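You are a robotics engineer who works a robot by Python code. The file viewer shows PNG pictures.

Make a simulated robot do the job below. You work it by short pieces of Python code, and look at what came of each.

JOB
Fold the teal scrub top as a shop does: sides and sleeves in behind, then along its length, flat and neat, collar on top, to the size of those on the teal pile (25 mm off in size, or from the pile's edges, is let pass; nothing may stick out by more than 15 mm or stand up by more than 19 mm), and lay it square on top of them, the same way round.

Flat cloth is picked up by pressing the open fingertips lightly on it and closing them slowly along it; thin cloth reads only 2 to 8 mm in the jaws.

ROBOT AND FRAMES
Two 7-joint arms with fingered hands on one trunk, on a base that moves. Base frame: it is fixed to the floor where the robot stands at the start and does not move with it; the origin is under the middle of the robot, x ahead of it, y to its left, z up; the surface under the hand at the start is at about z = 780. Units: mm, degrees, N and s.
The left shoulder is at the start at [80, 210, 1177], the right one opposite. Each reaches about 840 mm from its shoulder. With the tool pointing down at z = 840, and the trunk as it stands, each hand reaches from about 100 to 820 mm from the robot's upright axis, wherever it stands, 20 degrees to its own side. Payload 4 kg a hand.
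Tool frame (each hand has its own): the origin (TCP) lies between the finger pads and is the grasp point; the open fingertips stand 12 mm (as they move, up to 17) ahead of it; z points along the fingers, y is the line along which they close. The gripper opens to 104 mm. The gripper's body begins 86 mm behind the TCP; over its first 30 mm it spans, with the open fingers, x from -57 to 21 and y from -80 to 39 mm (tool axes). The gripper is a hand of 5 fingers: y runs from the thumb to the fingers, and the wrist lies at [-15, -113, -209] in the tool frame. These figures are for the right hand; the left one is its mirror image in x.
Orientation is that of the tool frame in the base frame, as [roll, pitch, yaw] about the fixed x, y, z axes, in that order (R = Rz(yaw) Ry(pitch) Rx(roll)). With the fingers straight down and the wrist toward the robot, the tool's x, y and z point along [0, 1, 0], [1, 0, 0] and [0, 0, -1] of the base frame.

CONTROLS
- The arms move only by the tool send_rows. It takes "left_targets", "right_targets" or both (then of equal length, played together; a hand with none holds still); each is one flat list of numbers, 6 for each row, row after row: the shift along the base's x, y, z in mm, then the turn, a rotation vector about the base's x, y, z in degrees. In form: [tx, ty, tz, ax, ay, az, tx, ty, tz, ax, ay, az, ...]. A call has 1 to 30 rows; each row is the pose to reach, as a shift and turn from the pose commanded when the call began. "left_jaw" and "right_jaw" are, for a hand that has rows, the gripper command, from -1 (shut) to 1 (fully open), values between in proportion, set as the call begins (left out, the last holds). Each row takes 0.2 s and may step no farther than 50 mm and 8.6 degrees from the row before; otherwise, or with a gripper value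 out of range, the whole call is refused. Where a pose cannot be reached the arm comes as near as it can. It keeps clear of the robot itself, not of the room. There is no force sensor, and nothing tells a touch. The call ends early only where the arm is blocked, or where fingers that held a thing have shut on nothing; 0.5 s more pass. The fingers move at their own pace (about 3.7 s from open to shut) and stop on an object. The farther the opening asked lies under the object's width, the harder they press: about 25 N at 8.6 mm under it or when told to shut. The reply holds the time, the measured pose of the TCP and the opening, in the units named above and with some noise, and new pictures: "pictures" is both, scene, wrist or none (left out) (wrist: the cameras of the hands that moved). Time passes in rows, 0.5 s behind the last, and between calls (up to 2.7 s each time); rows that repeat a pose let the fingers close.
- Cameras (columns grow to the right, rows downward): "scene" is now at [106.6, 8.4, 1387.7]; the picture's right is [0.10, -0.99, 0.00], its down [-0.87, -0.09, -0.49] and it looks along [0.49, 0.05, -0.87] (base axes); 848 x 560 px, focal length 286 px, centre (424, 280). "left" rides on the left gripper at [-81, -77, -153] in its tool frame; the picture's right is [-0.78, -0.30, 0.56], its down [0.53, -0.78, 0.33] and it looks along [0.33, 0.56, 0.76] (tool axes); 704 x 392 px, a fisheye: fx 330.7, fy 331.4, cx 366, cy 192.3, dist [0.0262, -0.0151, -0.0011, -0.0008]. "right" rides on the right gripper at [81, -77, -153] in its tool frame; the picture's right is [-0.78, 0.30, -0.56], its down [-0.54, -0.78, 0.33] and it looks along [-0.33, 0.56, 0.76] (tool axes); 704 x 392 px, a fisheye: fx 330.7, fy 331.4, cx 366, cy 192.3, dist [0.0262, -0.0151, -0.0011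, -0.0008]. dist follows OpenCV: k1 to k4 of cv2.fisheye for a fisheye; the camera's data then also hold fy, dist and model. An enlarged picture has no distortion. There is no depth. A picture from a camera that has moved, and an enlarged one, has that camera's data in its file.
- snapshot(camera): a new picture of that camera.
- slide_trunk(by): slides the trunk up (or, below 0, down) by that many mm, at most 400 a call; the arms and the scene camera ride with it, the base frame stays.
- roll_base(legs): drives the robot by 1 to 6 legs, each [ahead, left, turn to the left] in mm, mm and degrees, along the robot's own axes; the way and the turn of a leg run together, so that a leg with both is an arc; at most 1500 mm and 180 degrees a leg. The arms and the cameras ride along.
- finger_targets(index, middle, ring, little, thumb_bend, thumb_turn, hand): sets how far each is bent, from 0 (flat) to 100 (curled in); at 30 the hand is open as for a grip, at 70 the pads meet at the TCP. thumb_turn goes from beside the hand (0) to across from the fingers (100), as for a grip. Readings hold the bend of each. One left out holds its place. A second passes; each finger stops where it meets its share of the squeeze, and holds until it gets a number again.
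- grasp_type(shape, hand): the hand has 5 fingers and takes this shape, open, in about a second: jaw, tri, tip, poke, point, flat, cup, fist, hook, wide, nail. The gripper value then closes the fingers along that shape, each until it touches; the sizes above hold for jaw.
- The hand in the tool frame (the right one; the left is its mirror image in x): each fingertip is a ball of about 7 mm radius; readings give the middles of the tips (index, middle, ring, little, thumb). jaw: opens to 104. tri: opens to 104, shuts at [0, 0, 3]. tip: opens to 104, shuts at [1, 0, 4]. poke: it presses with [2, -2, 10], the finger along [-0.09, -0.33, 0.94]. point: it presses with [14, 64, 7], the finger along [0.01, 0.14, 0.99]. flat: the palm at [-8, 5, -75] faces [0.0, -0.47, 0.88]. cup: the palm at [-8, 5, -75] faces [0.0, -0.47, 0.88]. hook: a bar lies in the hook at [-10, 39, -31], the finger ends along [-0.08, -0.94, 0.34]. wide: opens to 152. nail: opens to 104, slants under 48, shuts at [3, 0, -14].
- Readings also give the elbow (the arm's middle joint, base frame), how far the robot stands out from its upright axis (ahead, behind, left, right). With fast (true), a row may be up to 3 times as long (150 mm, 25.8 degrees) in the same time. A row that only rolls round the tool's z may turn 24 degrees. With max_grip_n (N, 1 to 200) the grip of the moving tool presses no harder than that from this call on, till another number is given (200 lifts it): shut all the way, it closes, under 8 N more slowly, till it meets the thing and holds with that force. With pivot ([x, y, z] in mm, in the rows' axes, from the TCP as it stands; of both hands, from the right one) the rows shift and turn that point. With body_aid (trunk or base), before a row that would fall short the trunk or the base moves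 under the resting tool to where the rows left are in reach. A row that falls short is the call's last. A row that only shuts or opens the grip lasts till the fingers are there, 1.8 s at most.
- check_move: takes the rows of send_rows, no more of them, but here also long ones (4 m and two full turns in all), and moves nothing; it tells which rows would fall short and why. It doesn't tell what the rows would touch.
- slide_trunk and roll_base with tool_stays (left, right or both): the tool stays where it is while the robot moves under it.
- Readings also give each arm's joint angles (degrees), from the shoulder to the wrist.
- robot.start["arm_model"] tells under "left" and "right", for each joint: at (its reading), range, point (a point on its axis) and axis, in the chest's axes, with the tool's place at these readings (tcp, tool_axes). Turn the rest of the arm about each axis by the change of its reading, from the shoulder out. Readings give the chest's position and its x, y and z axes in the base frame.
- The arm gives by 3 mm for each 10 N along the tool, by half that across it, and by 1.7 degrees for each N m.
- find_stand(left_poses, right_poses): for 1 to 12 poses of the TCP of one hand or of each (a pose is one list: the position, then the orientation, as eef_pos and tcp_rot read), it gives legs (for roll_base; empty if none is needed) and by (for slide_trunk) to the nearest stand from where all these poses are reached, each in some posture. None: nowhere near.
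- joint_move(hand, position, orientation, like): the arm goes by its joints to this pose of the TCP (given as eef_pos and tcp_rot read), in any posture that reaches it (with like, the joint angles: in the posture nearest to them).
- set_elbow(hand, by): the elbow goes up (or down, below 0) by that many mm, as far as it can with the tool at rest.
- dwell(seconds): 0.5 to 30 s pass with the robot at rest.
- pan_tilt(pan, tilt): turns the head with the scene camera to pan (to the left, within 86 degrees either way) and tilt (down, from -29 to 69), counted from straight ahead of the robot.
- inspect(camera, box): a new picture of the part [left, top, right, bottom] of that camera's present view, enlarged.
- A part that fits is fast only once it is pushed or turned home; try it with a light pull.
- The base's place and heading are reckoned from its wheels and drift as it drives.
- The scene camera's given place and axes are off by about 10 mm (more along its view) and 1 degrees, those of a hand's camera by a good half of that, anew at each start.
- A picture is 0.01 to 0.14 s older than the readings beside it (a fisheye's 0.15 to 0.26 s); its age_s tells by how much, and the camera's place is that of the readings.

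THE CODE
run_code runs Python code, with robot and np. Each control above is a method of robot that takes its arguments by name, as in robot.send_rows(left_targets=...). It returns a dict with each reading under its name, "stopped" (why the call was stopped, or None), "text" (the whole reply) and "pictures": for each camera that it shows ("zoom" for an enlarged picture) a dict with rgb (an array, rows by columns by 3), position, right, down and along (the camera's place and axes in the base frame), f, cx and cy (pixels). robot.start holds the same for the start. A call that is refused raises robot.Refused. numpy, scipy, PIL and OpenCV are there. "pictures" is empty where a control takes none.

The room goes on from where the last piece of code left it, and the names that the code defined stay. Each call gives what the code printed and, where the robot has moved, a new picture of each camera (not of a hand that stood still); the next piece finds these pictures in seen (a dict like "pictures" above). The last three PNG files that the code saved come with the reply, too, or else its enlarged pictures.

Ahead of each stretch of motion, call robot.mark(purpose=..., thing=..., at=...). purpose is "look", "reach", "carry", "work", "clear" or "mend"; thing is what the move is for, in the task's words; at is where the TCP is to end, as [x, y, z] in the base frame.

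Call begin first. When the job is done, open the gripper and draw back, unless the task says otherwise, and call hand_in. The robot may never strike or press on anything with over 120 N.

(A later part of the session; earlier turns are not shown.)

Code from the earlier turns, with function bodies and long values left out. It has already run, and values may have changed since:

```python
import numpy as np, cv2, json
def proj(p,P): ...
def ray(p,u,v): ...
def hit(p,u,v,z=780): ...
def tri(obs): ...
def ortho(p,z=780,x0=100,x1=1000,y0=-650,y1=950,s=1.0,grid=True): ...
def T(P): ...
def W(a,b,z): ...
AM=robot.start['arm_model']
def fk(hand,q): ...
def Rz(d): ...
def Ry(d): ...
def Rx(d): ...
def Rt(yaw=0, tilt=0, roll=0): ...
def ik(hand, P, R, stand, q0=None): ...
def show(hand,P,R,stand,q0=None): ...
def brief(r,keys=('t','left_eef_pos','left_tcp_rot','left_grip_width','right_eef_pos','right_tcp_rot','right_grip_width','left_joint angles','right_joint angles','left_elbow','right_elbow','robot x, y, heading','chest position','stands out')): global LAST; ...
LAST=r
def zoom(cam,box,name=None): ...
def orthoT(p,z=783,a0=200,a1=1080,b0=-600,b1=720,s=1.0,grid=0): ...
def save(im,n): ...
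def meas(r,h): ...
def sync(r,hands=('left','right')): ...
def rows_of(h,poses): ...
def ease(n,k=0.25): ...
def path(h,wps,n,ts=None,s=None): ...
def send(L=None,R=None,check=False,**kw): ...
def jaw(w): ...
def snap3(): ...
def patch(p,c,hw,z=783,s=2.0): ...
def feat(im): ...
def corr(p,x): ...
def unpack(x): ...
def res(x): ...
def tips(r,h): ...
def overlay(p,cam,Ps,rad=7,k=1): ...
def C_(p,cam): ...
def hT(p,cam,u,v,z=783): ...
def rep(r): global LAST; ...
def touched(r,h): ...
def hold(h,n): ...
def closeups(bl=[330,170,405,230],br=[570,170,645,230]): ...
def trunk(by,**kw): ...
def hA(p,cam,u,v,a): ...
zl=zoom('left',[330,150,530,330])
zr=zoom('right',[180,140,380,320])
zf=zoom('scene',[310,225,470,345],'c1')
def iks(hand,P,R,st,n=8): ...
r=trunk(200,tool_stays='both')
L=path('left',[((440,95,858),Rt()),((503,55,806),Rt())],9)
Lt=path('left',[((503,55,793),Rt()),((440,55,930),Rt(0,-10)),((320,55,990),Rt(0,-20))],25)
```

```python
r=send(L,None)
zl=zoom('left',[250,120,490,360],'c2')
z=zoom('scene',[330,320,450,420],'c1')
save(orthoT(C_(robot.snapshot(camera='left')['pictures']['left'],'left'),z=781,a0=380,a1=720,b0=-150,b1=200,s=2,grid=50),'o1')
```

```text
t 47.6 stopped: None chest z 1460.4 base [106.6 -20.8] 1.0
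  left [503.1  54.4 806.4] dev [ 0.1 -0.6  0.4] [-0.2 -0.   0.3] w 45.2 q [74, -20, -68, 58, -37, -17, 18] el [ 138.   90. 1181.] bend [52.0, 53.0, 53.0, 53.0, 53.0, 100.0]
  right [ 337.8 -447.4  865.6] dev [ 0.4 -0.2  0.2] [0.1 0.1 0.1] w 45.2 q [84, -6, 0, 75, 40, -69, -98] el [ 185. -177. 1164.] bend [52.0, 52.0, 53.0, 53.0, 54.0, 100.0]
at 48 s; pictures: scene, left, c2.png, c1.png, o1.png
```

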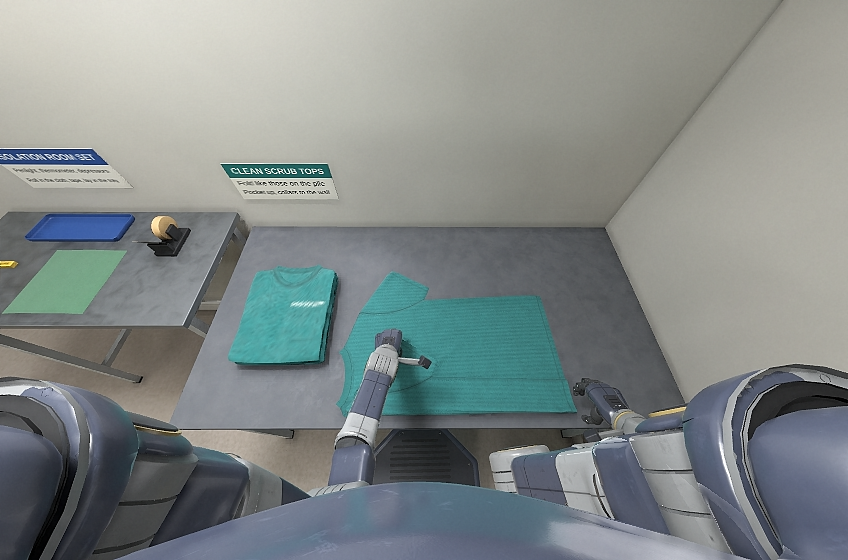

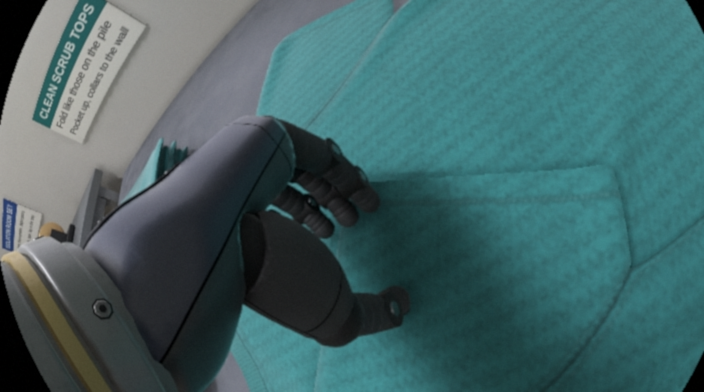

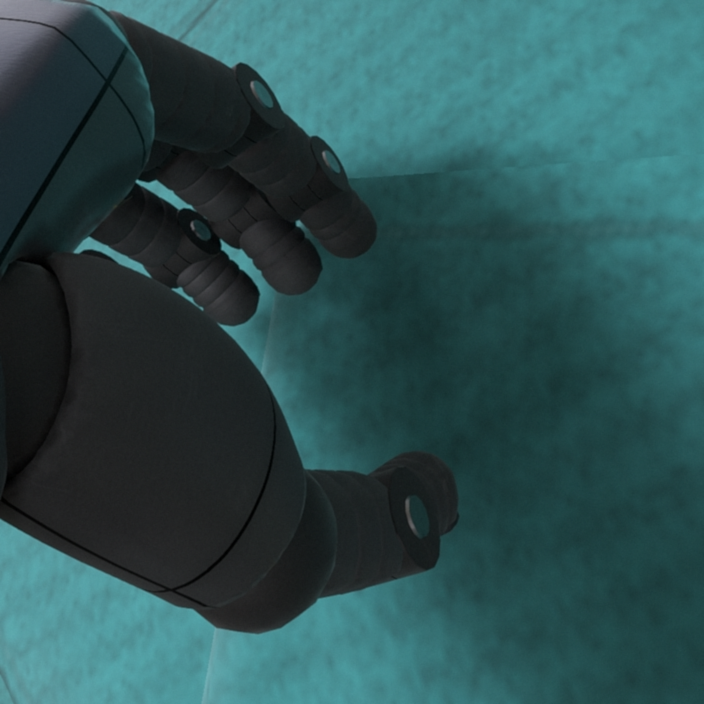

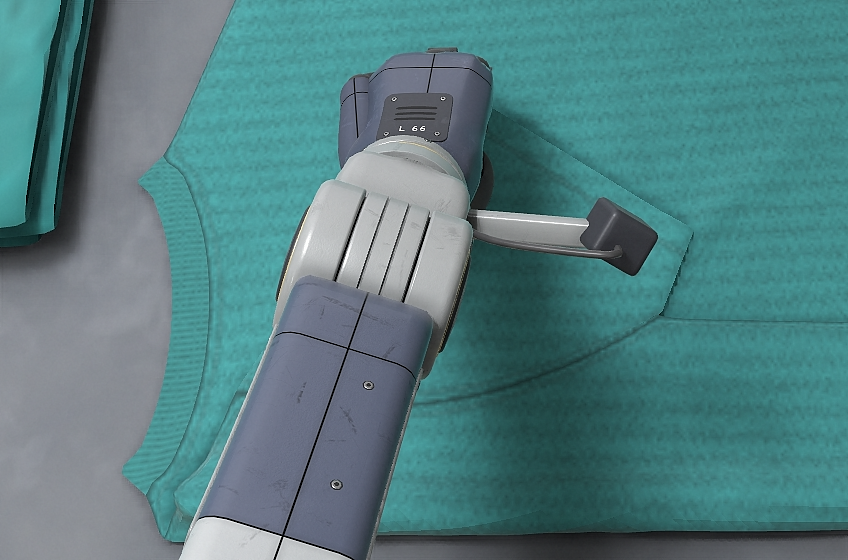

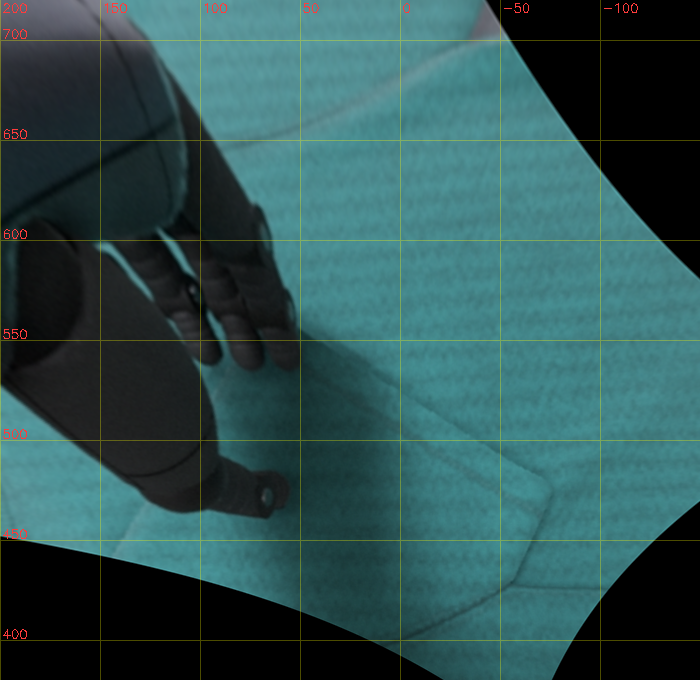

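```python
r=send(path('left',[((503,53,793.8),Rt())],3),None)
d=touched(r,'left')
if d<1.0:
    r=send(path('left',[((503,53,792.5),Rt())],1),None)
r=send(hold('left',9),None,left_jaw=-1)
zl=zoom('left',[250,120,490,360],'c1')
r=send(path('left',[((492,53,835),Rt())],4),None)
zl=zoom('left',[250,120,490,360],'c2')
```

```text
t 48.7 stopped: None chest z 1460.5 base [106.6 -20.8] 1.0
  left [503.2  52.6 795.3] dev [ 0.2 -0.4  1.5] [-0.2 -0.2  0.3] w 45.2 q [79, -21, -70, 55, -40, -14, 19] el [ 147.   84. 1183.] bend [53.0, 53.0, 53.0, 53.0, 52.0, 100.0]
  right [ 337.6 -447.3  865.7] dev [ 0.2 -0.1  0.3] [-0.  -0.   0.1] w 45.2 q [84, -6, 0, 75, 40, -69, -98] el [ 185. -177. 1164.] bend [52.0, 52.0, 53.0, 53.0, 54.0, 100.0]
t 52.7 stopped: None chest z 1460.4 base [106.7 -20.9] 1.0
  left [503.6  52.1 795.7] dev [ 0.6 -0.9  1.9] [-0.3 -0.1  0.2] w 0.0 q [79, -21, -70, 55, -40, -14, 19] el [ 147.   84. 1182.] bend [69.0, 71.0, 71.0, 72.0, 68.0, 100.0]
  right [ 337.7 -447.5  865.7] dev [ 0.2 -0.2  0.3] [0.1 0.  0.1] w 45.2 q [84, -6, 0, 75, 40, -69, -98] el [ 185. -177. 1164.] bend [52.0, 52.0, 53.0, 53.0, 54.0, 100.0]
t 54.1 stopped: None chest z 1460.4 base [106.7 -20.9] 1.0
  left [491.6  52.7 835.1] dev [-0.4 -0.3  0.1] [-0.3 -0.1  0.3] w 0.0 q [62, -22, -59, 68, -33, -22, 15] el [ 113.   91. 1186.] bend [69.0, 71.0, 71.0, 72.0, 68.0, 100.0]
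  right [ 337.9 -447.5  865.8] dev [ 0.5 -0.2  0.4] [0.1 0.1 0.1] w 45.2 q [84, -6, 0, 75, 40, -69, -98] el [ 185. -177. 1164.] bend [52.0, 52.0, 53.0, 53.0, 54.0, 100.0]
at 54 s; pictures: scene, left, c1.png, c2.png
```

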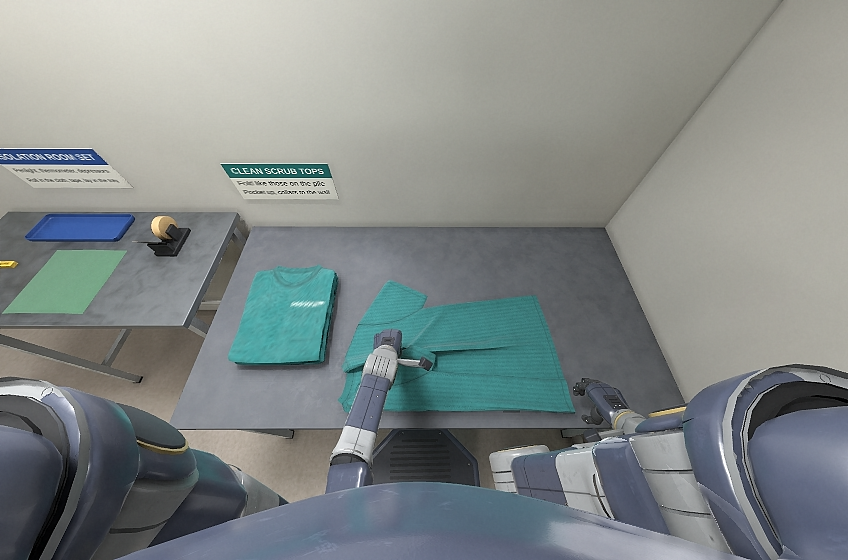

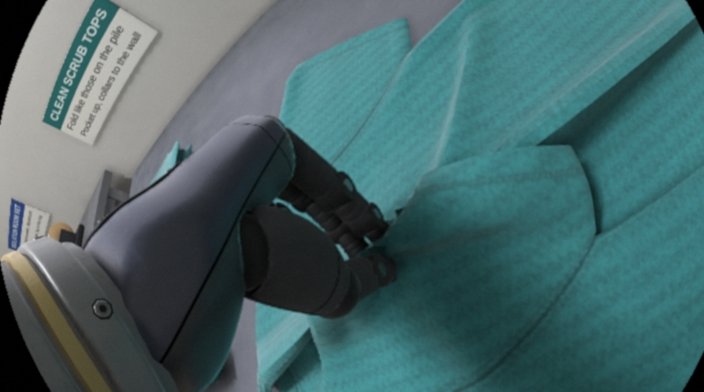

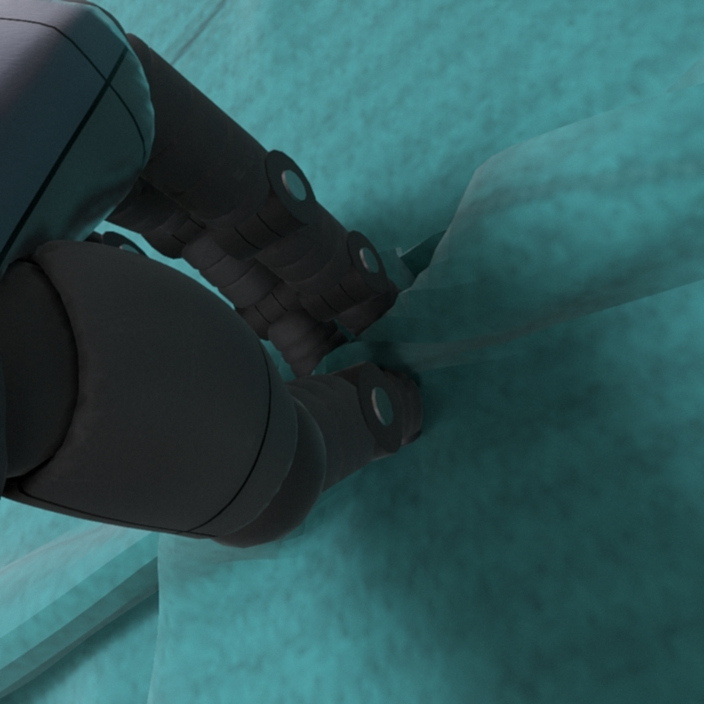

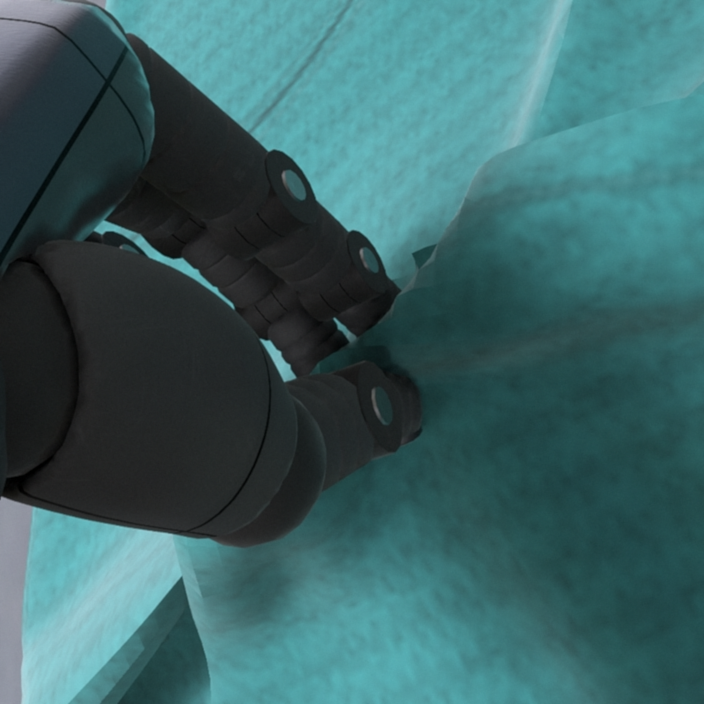

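```python
z=zoom('scene',[325,265,595,430],'c1')
z=zoom('scene',[330,345,440,425],'c3')
zl=zoom('left',[200,200,420,392],'c2')
print(LAST['left_fingertips'])
```

```text
[[-5.9, 5.0, 4.0], [11.1, 4.8, 3.8], [26.4, 1.2, 1.3], [41.9, 2.0, -12.4], [-0.4, -11.6, 2.7]]
at 54 s; pictures: c1.png, c3.png, c2.png
```

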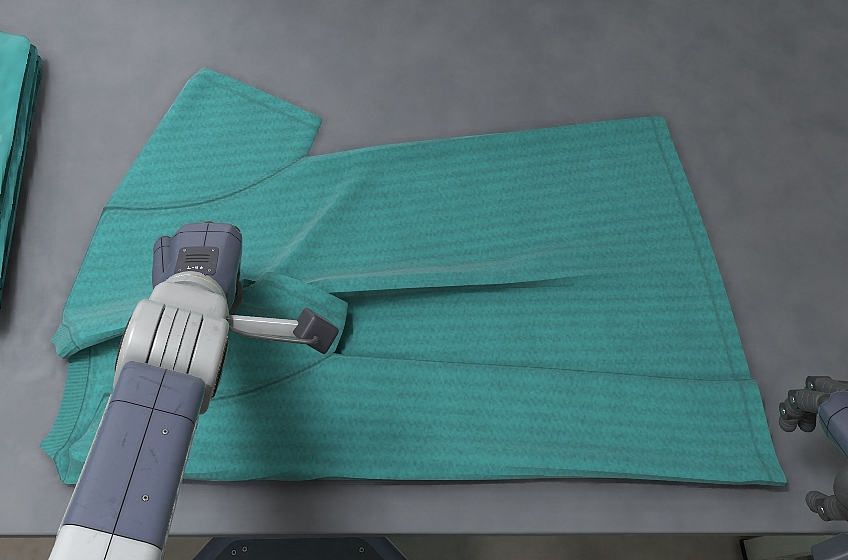

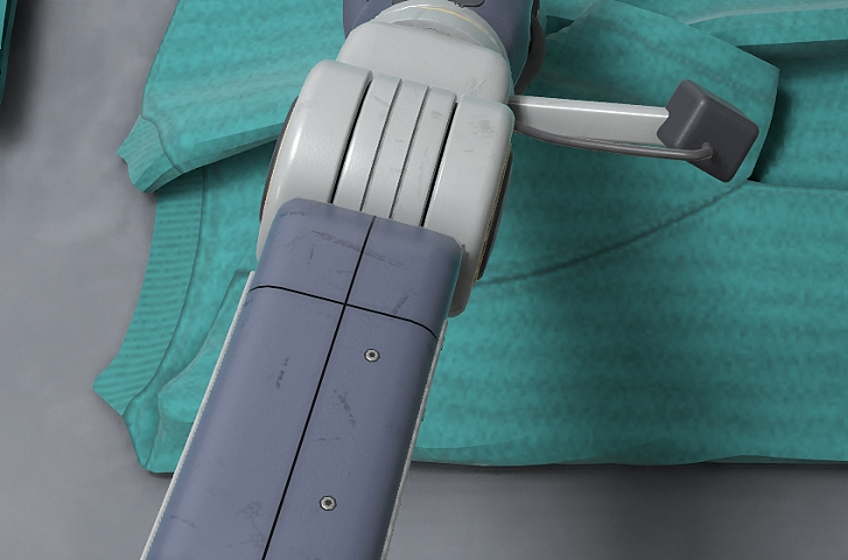

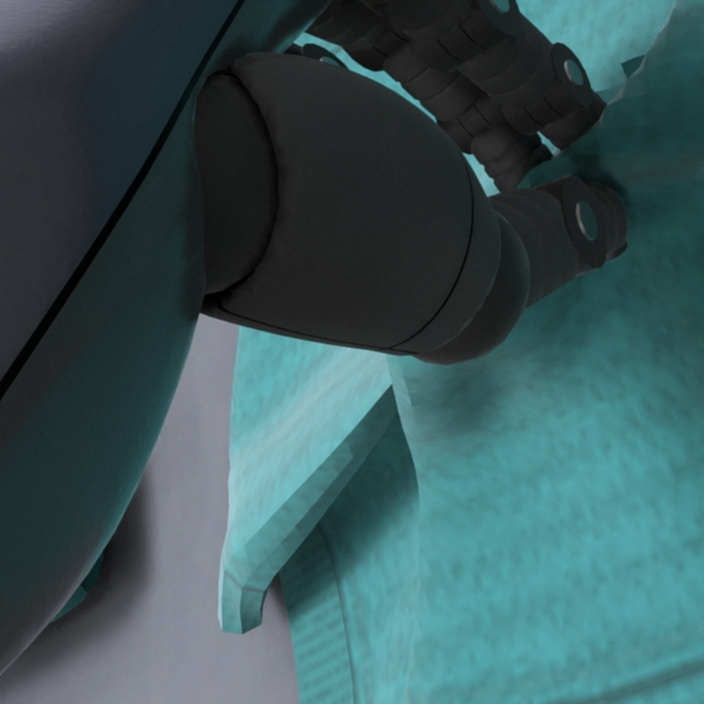

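```python
r=send(path('left',[((507,53,795.5),Rt())],4),None)
L=[(np.array([507+25*min(1,(i+1)/9),53,795.0]),Rt()) for i in range(9)]
r=send(L,None,left_jaw=jaw(50))
r=send(path('left',[((530,56,830),Rt()),((470,130,880),Rt())],8),None,left_jaw=jaw(36))
z=zoom('scene',[325,265,595,430],'c1')
zl=zoom('left',[260,200,520,392],'c2')
```

```text
t 55.6 stopped: None chest z 1460.6 base [106.6 -20.8] 1.0
  left [507.4  52.6 797. ] dev [ 0.4 -0.4  1.5] [-0.2 -0.   0.3] w 0.0 q [80, -20, -72, 55, -40, -15, 20] el [ 150.   87. 1181.] bend [69.0, 70.0, 71.0, 72.0, 68.0, 100.0]
  right [ 337.8 -447.4  865.7] dev [ 0.4 -0.2  0.3] [0.1 0.  0.1] w 45.2 q [84, -6, 0, 75, 40, -69, -98] el [ 185. -177. 1164.] bend [52.0, 52.0, 53.0, 53.0, 54.0, 100.0]
t 57.9 stopped: None chest z 1460.4 base [106.7 -20.9] 1.0
  left [532.2  53.  795.9] dev [ 0.2 -0.   0.9] [-0.2 -0.   0.2] w 22.2 q [94, -20, -83, 50, -40, -14, 18] el [ 173.   84. 1180.] bend [63.0, 61.0, 64.0, 64.0, 62.0, 100.0]
  right [ 338.  -447.5  865.6] dev [ 0.5 -0.3  0.2] [0.1 0.1 0.1] w 45.2 q [84, -6, 0, 75, 40, -69, -98] el [ 185. -177. 1164.] bend [52.0, 52.0, 53.0, 53.0, 54.0, 100.0]
t 60.0 stopped: None chest z 1460.4 base [106.6 -20.8] 1.0
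  left [470.2 130.4 880.3] dev [0.2 0.4 0.3] [-0.2 -0.1  0.3] w 34.7 q [39, -23, -31, 86, -6, -30, -10] el [  75.  113. 1192.] bend [56.0, 56.0, 56.0, 56.0, 56.0, 100.0]
  right [ 337.8 -447.2  865.9] dev [0.4 0.1 0.5] [-0.   0.1  0.1] w 45.2 q [84, -6, 0, 75, 40, -69, -98] el [ 185. -177. 1164.] bend [52.0, 52.0, 53.0, 53.0, 54.0, 100.0]
at 60 s; pictures: scene, left, c1.png, c2.png
```

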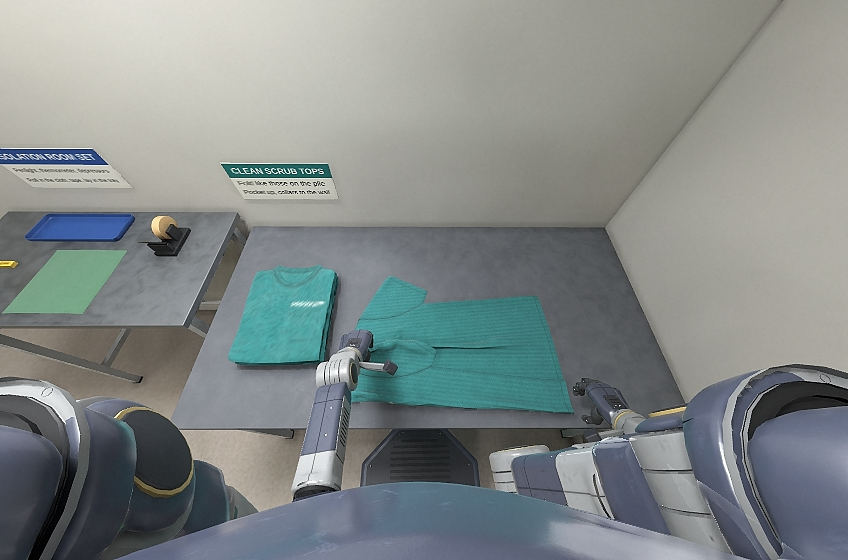

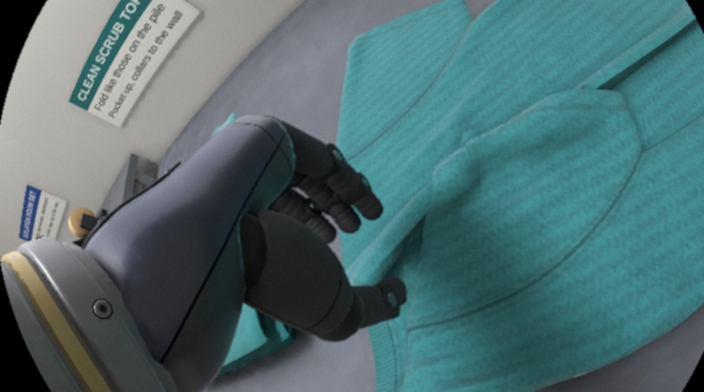

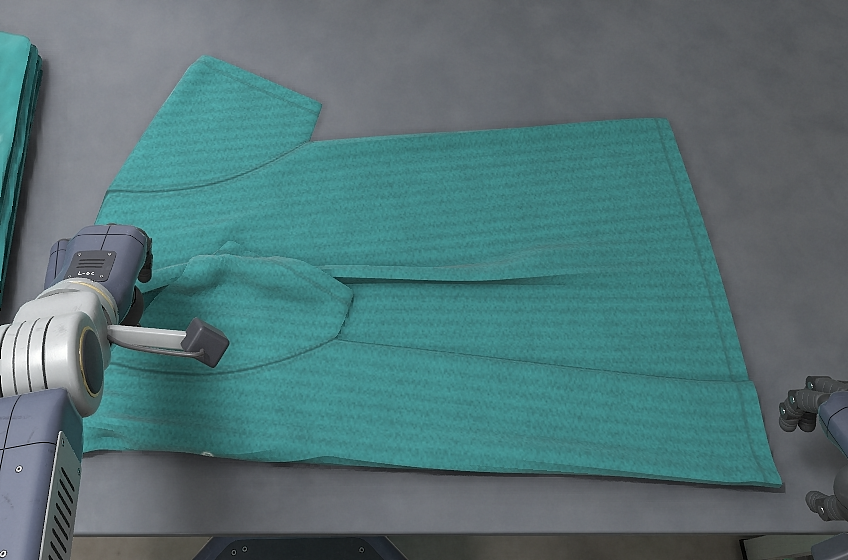

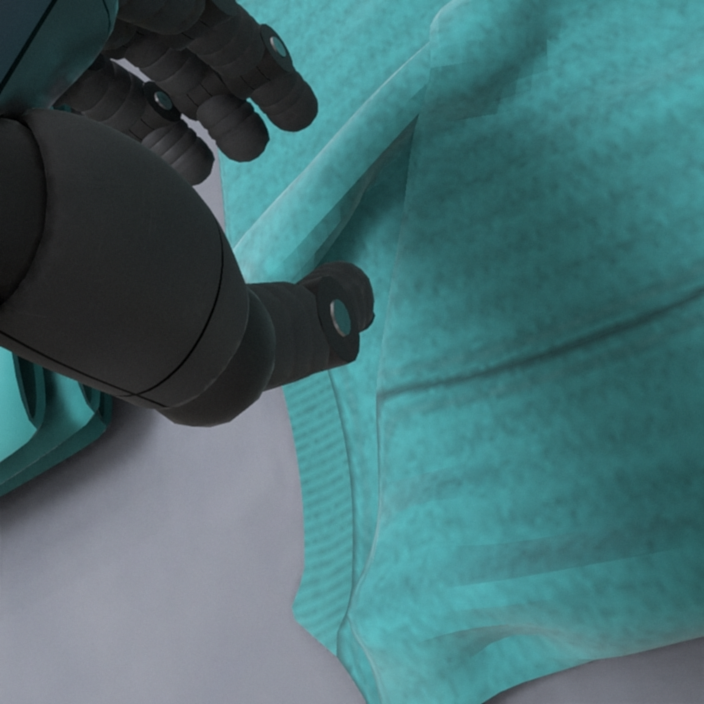

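```python
zl=zoom('left',[340,290,520,392],'c2')
pl=robot.snapshot(camera='left')['pictures']['left']
save(orthoT(C_(pl,'left'),z=782,a0=280,a1=700,b0=-130,b1=300,s=2,grid=50),'o1')
save(orthoT(C_(z,'scene'),z=780,a0=270,a1=870,b0=-520,b1=300,s=1.6,grid=50),'o2')
```

```text
at 60 s; pictures: c2.png, o1.png, o2.png
```

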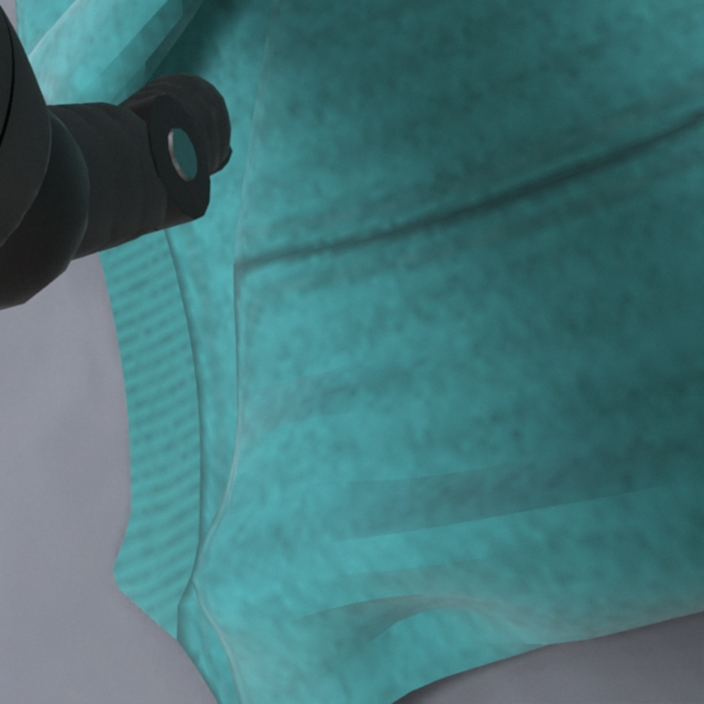

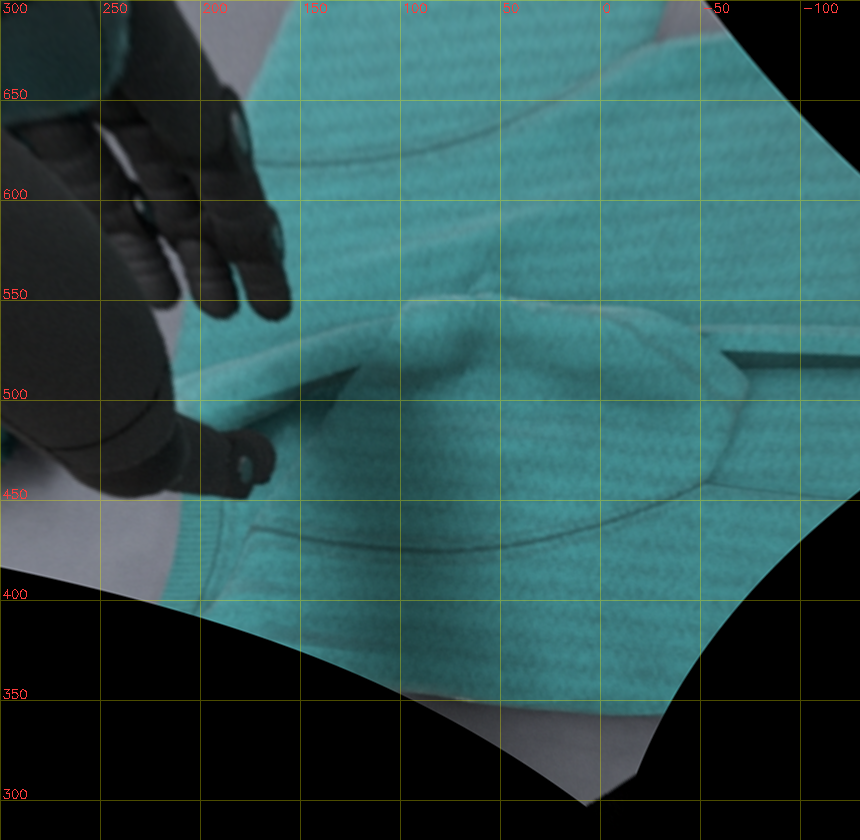

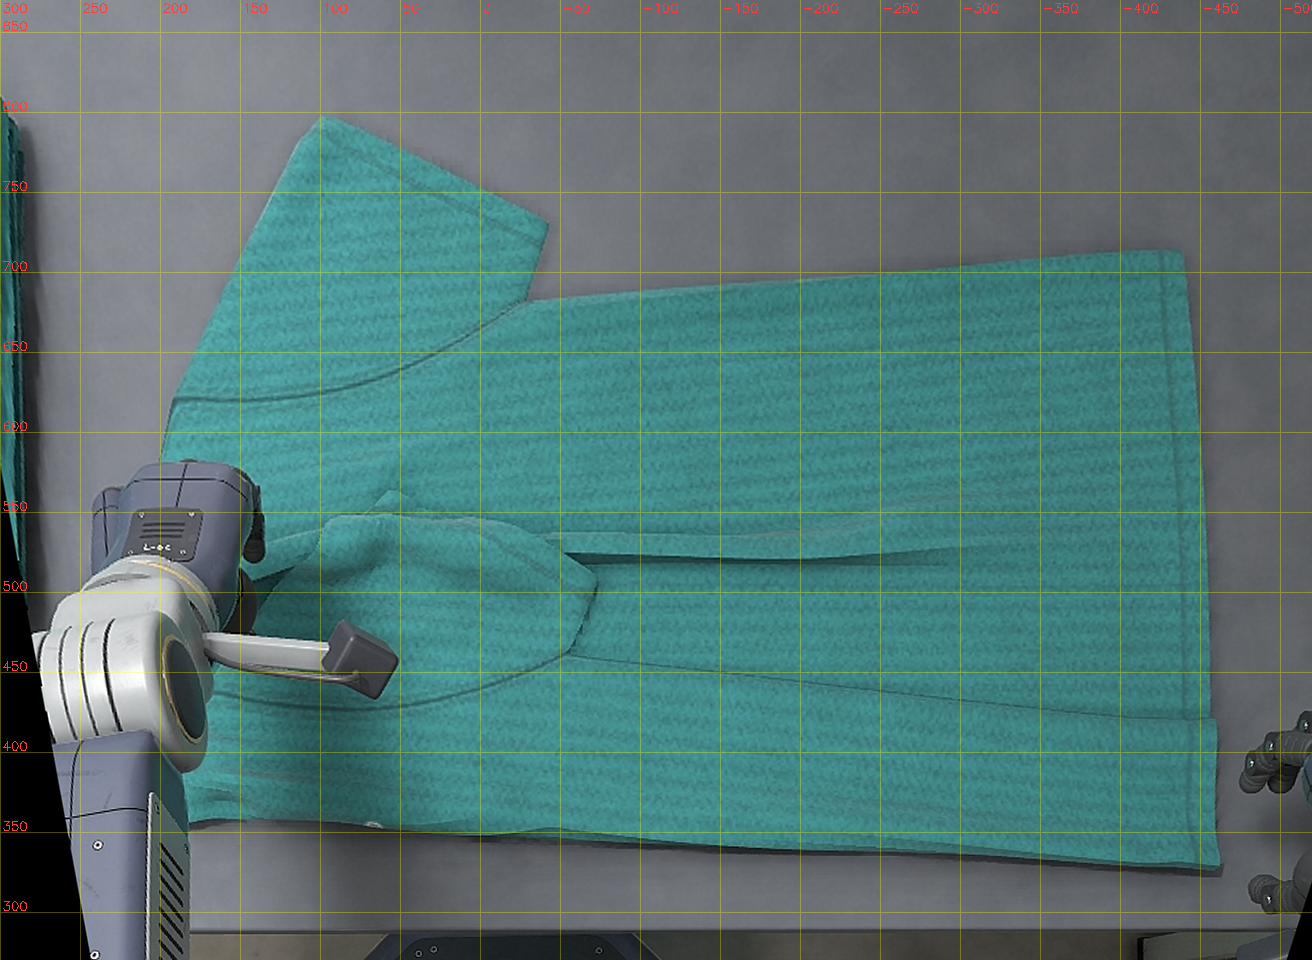

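```python
robot.mark(purpose='reach',thing='teal scrub top, far sleeve and far hem corner',at=W(756,88,792).round(0).tolist())
r=trunk(-255,tool_stays='both'); sync(r)
L=path('left',[((690,100,860),Rt()),((756,88,806),Rt())],12); R=path('right',[((600,-425,860),Rt()),((680,-420,806),Rt())],12)
c=send(L,R,check=True)
if 'every row is in reach' in c['text']:
    r=send(L,R,left_jaw=jaw(40),right_jaw=jaw(40))
    zl=zoom('left',[270,130,490,350]); zr=zoom('right',[260,130,480,350])
    save(np.hstack([zl['rgb'],zr['rgb']]),'c2')
    print(r['left_fingertips'],r['right_fingertips'])
    s=zoom('scene',[300,200,640,410]); save(orthoT(C_(s,'scene'),z=780,a0=270,a1=870,b0=-520,b1=300,s=1.6,grid=50),'o2')
```

```text
t 61.3 stopped: None chest z 1421.7 base [106.6 -20.8] 1.0
  left [469.7 130.1 880.7] dev [-0.3  0.1  0.7] [-0.2 -0.   0.3] w 34.7 q [39, -26, -32, 95, -7, -36, -11] el [  65.  105. 1160.] bend [56.0, 56.0, 56.0, 56.0, 56.0, 100.0]
  right [ 338.1 -446.9  866.1] dev [0.6 0.4 0.7] [0.1 0.1 0.1] w 45.2 q [83, -8, 0, 84, 38, -74, -93] el [ 183. -168. 1127.] bend [52.0, 52.0, 53.0, 53.0, 54.0, 100.0]
left hand would fall short: row 11, 12 (row 11: joint 4 at its end (1 is at the shoulder); short by 9.0 mm and 0.0 degrees; the last pose is in reach with the trunk moved by -150.0 mm; with body_aid the robot looks for a place from which the rows are in reach)
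left fingertips at the last pose, as now bent (base frame): [[674.0, 403.0, 801.0], [667.0, 418.0, 802.0], [661.0, 433.0, 806.0], [655.0, 448.0, 818.0], [625.0, 387.0, 803.0]]
right fingertips at the last pose, as now bent (base frame): [[817.0, -77.0, 802.0], [824.0, -92.0, 802.0], [832.0, -108.0, 806.0], [840.0, -120.0, 818.0], [764.0, -108.0, 803.0]]
at 61 s; pictures: scene
```

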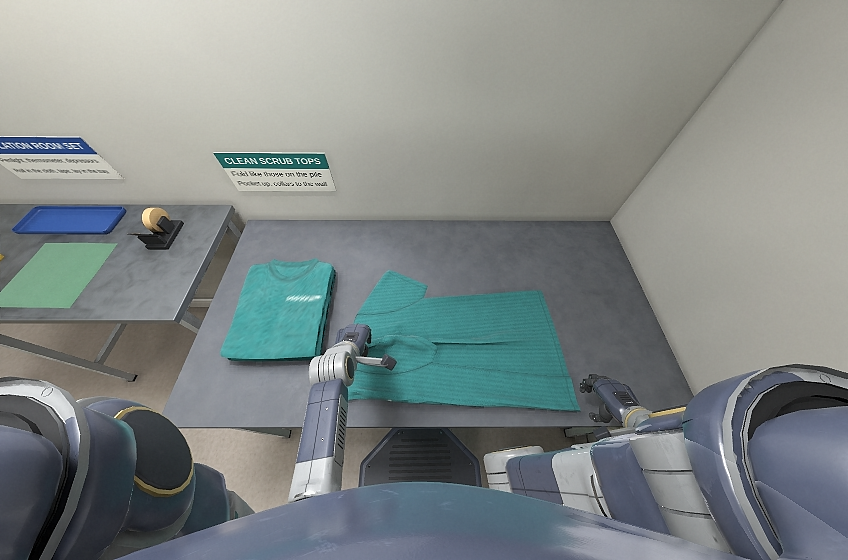

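```python
print(r['text'][:300])
L=path('left',[((660,102,865),Rt())],8); R=path('right',[((600,-425,865),Rt())],8)
r=send(L,R,left_jaw=jaw(40),right_jaw=jaw(40))
r=trunk(-215,tool_stays='both'); sync(r)
L=path('left',[((756,88,806),Rt())],6); R=path('right',[((680,-420,806),Rt())],6)
c=send(L,R,check=True)
if 'every row is in reach' in c['text']:
    r=send(L,R)
    zl=zoom('left',[270,130,490,350]); zr=zoom('right',[260,130,480,350])
    save(np.hstack([zl['rgb'],zr['rgb']]),'c2')
    print(r['left_fingertips'],r['right_fingertips'])
    s=zoom('scene',[300,200,640,410]); save(orthoT(C_(s,'scene'),z=780,a0=270,a1=870,b0=-520,b1=300,s=1.6,grid=50),'o2')
```

```text
t: 61.3
left_eef_pos: [371.3, 315.8, 880.7]
left_tcp_rot: [180.0, 0.2, 115.2]
left_grip_width: 34.7
left_shape: jaw
left_bend: [56.0, 56.0, 56.0, 56.0, 56.0, 100.0]
left_fingertips: [[-6.2, 25.4, 4.6], [11.2, 24.9, 4.0], [27.8, 26.3, -0.7], [42.5, 26.6, -11.9], [0.2, -26.5, 3.0]]
left_joint angles: 
t 63.8 stopped: None chest z 1421.9 base [106.7 -20.9] 1.0
  left [660.5 101.7 864.4] dev [ 0.5 -0.3 -0.6] [ 0.   0.2 -0.2] w 40.2 q [22, 25, -59, 58, -1, -41, 40] el [ 288.  254. 1147.] bend [55.0, 55.0, 54.0, 55.0, 55.0, 100.0]
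  right [ 599.5 -424.6  864.5] dev [-0.5  0.4 -0.5] [-0.   0.1 -0. ] w 40.6 q [55, 17, -27, 60, 33, -46, -43] el [ 227. -292. 1130.] bend [55.0, 55.0, 54.0, 55.0, 54.0, 100.0]
t 67.5 stopped: None chest z 1207.4 base [106.6 -20.8] 1.0
  left [660.3 101.6 865.7] dev [ 0.3 -0.4  0.7] [ 0.   0.2 -0.1] w 40.2 q [26, 36, -56, 91, 11, -79, 33] el [324. 283. 957.] bend [55.0, 55.0, 54.0, 55.0, 55.0, 100.0]
  right [ 599.3 -424.8  865.2] dev [-0.7  0.2  0.2] [-0.   0.1 -0. ] w 40.6 q [56, 25, -26, 93, 28, -82, -24] el [ 247. -324.  928.] bend [55.0, 55.0, 54.0, 55.0, 54.0, 100.0]
every row is in reach
left fingertips at the last pose, as now bent (base frame): [[675.0, 404.0, 801.0], [668.0, 419.0, 801.0], [662.0, 434.0, 805.0], [656.0, 449.0, 817.0], [624.0, 387.0, 802.0]]
right fingertips at the last pose, as now bent (base frame): [[815.0, -78.0, 801.0], [823.0, -93.0, 801.0], [831.0, -108.0, 805.0], [839.0, -121.0, 817.0], [768.0, -106.0, 802.0]]
t 69.4 stopped: None chest z 1207.5 base [106.6 -20.8] 1.0
  left [756.1  88.1 805.2] dev [ 0.1  0.1 -0.8] [ 0.1 -0.1 -0.2] w 40.2 q [13, 46, -51, 59, 15, -60, 33] el [381. 256. 990.] bend [55.0, 55.0, 54.0, 55.0, 55.0, 100.0]
  right [ 679.5 -419.7  804.7] dev [-0.5  0.3 -1.3] [-0.   0.1 -0. ] w 40.6 q [46, 32, -26, 71, 27, -65, -22] el [ 288. -338.  945.] bend [55.0, 55.0, 54.0, 55.0, 54.0, 100.0]
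[[-5.9, 26.7, 4.6], [10.7, 26.9, 3.7], [27.3, 28.3, 0.0], [42.8, 29.1, -12.1], [0.0, -27.3, 3.3]] [[6.3, 26.3, 4.0], [-10.8, 27.3, 4.0], [-28.2, 27.8, 0.0], [-42.8, 30.2, -11.9], [0.1, -27.7, 2.8]]
at 69 s; pictures: scene, right, left, c2.png, o2.png
```

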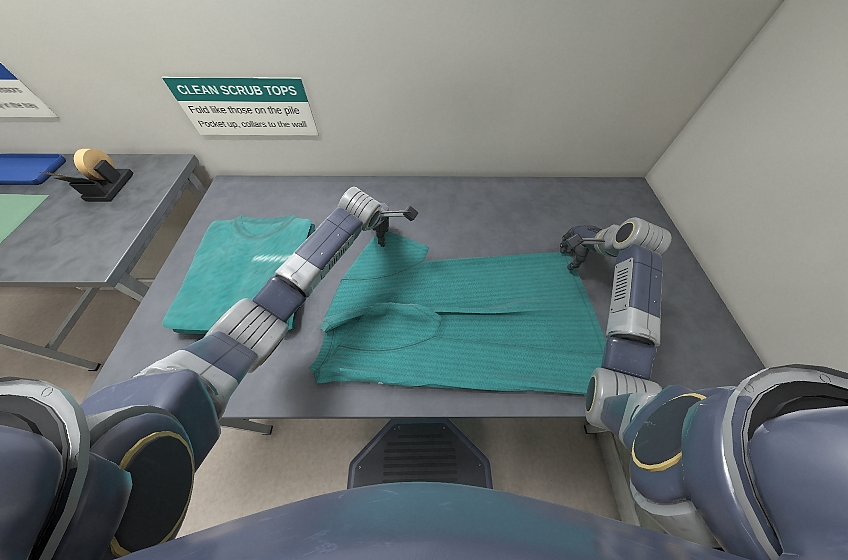

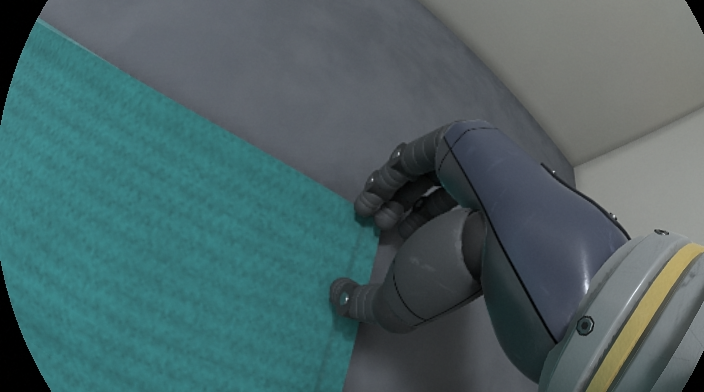

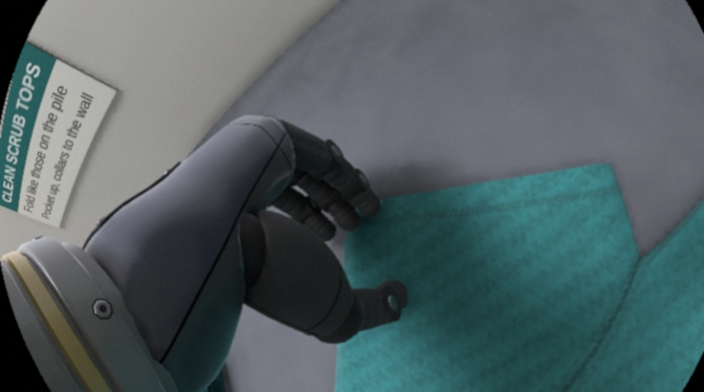

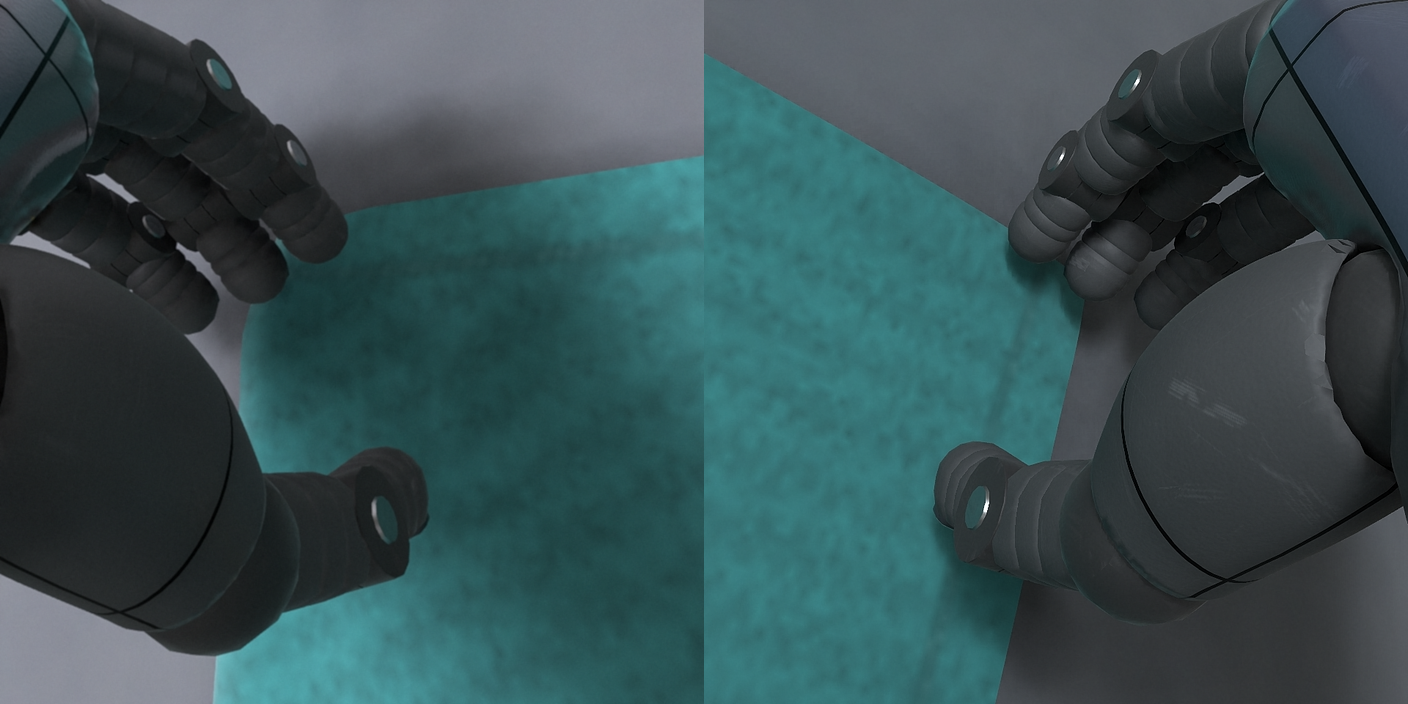

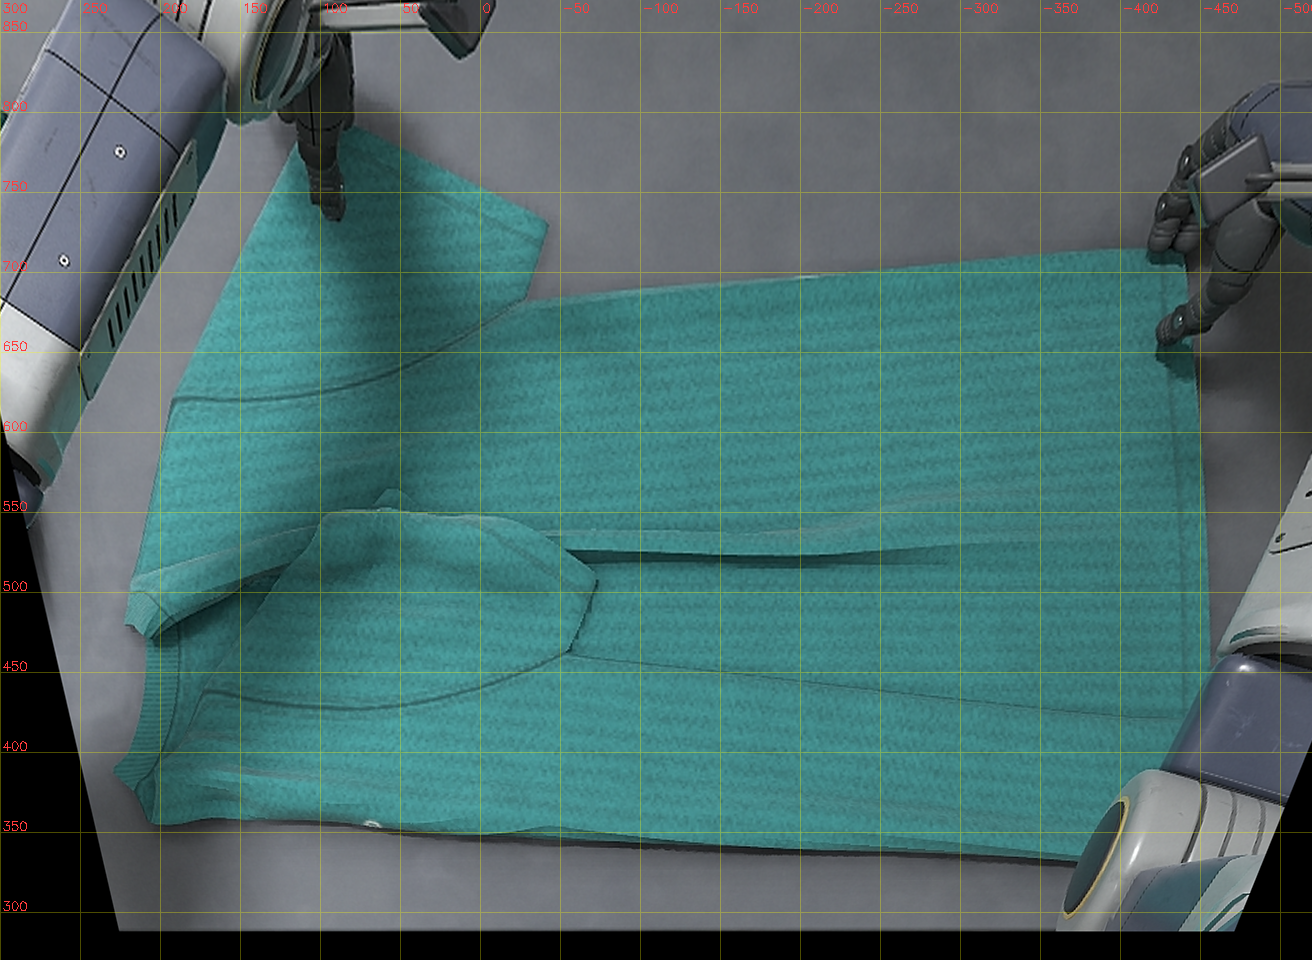

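```python
def tipW(h,P,R,r=None):
    r=r or LAST; return [(np.array(P)+R@np.array(t)).round(1) for t in r[h+'_fingertips']]
Rs=Rz(30)@Rt(0,-13)
off=(Rs@np.array([-2.5,27,4.0]))
print(off,tipW('right',(0,0,0),Rs))
Ps=np.array([393,152,0])-off; Ps[2]=818
R=path('right',[((610,-330,870),Rt(8,-3)),((430,40,870),Rt(25,-10)),(Ps,Rs)],20)
L=path('left',[((756,88,791.3),Rt())],3); L=L+[L[-1]]*17
c=send(L,R,check=True)
Rt2=path('right',[((430,40,870),Rt(25,-10)),(Ps,Rs),(Ps+[-45,0,-18],Rs)],28); c=send(None,Rt2,check=True)
```

```text
[23.25413587 10.53903026 -9.97115873] [array([18.3, 17.8, -9.8]), array([ 27.7,   3.5, -10. ]), array([ 37.6, -10.9,  -6.3]), array([ 49.2, -21. ,   4.8]), array([-24. , -13.7,   3.5])]
every row is in reach
left fingertips at the last pose, as now bent (base frame): [[675.0, 404.0, 786.0], [668.0, 419.0, 786.0], [662.0, 434.0, 790.0], [656.0, 449.0, 802.0], [624.0, 387.0, 787.0]]
right fingertips at the last pose, as now bent (base frame): [[285.0, 308.0, 807.0], [299.0, 298.0, 807.0], [314.0, 290.0, 811.0], [329.0, 285.0, 822.0], [259.0, 261.0, 821.0]]
every row is in reach
right fingertips at the last pose, as now bent (base frame): [[245.0, 289.0, 789.0], [259.0, 280.0, 789.0], [273.0, 271.0, 793.0], [288.0, 266.0, 804.0], [219.0, 242.0, 803.0]]
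at 69 s; pictures: scene
```

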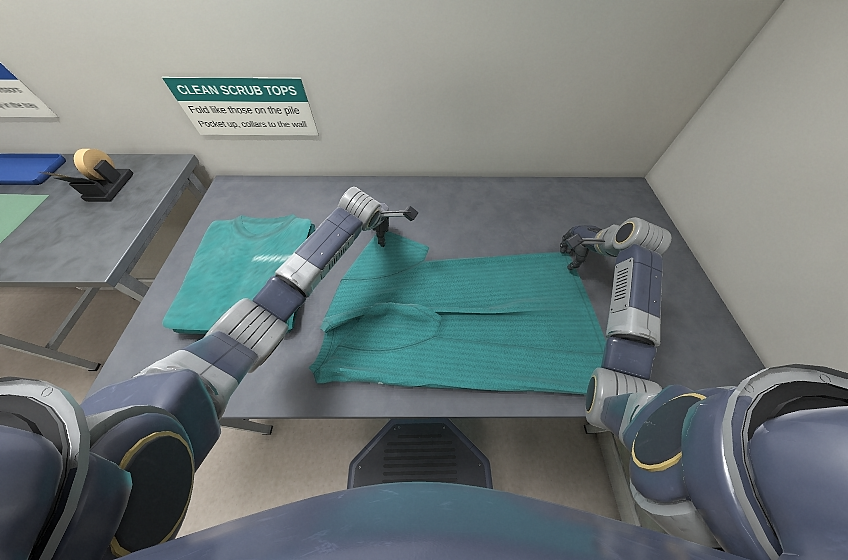

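```python
r=send(path('left',[((756,88,791.3),Rt())],3),None)
robot.mark(purpose='mend',thing='teal scrub top: smooth the pleat and widen the first fold at the shoulder',at=W(*Ps).round(0).tolist())
R=path('right',[((610,-330,870),Rt(8,-3)),((430,40,870),Rt(25,-10)),(Ps,Rs)],20)
r=send(hold('left',20),R,left_jaw=-1)
zl=zoom('left',[270,130,490,350]); zr=zoom('right',[230,130,450,350])
save(np.hstack([zl['rgb'],zr['rgb']]),'c2')
```

```text
t 70.4 stopped: None chest z 1207.5 base [106.6 -20.8] 1.0
  left [757.   87.8 793.4] dev [ 1.  -0.2  2.1] [ 0.1 -0.5 -0.2] w 40.6 q [13, 46, -53, 58, 15, -57, 34] el [381. 256. 990.] bend [55.0, 55.0, 54.0, 55.0, 54.0, 100.0]
  right [ 679.  -419.8  804.7] dev [-1.   0.2 -1.3] [-0.   0.1 -0. ] w 40.6 q [46, 32, -26, 70, 27, -65, -22] el [ 288. -338.  945.] bend [55.0, 55.0, 54.0, 55.0, 54.0, 100.0]
t 75.3 stopped: None chest z 1207.4 base [106.6 -20.8] 1.0
  left [757.1  88.1 794.2] dev [1.1 0.1 2.9] [-0.2 -0.5 -0.2] w 0.0 q [13, 46, -53, 57, 15, -57, 34] el [382. 257. 990.] bend [68.0, 71.0, 72.0, 72.0, 70.0, 100.0]
  right [369.6 141.4 817.5] dev [-0.1 -0.  -0.5] [-0.1  0.2 -0.3] w 40.6 q [-24, 29, -59, 93, 6, -94, 55] el [ 324. -184.  941.] bend [55.0, 55.0, 54.0, 55.0, 54.0, 100.0]
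at 75 s; pictures: scene, right, left, c2.png
```

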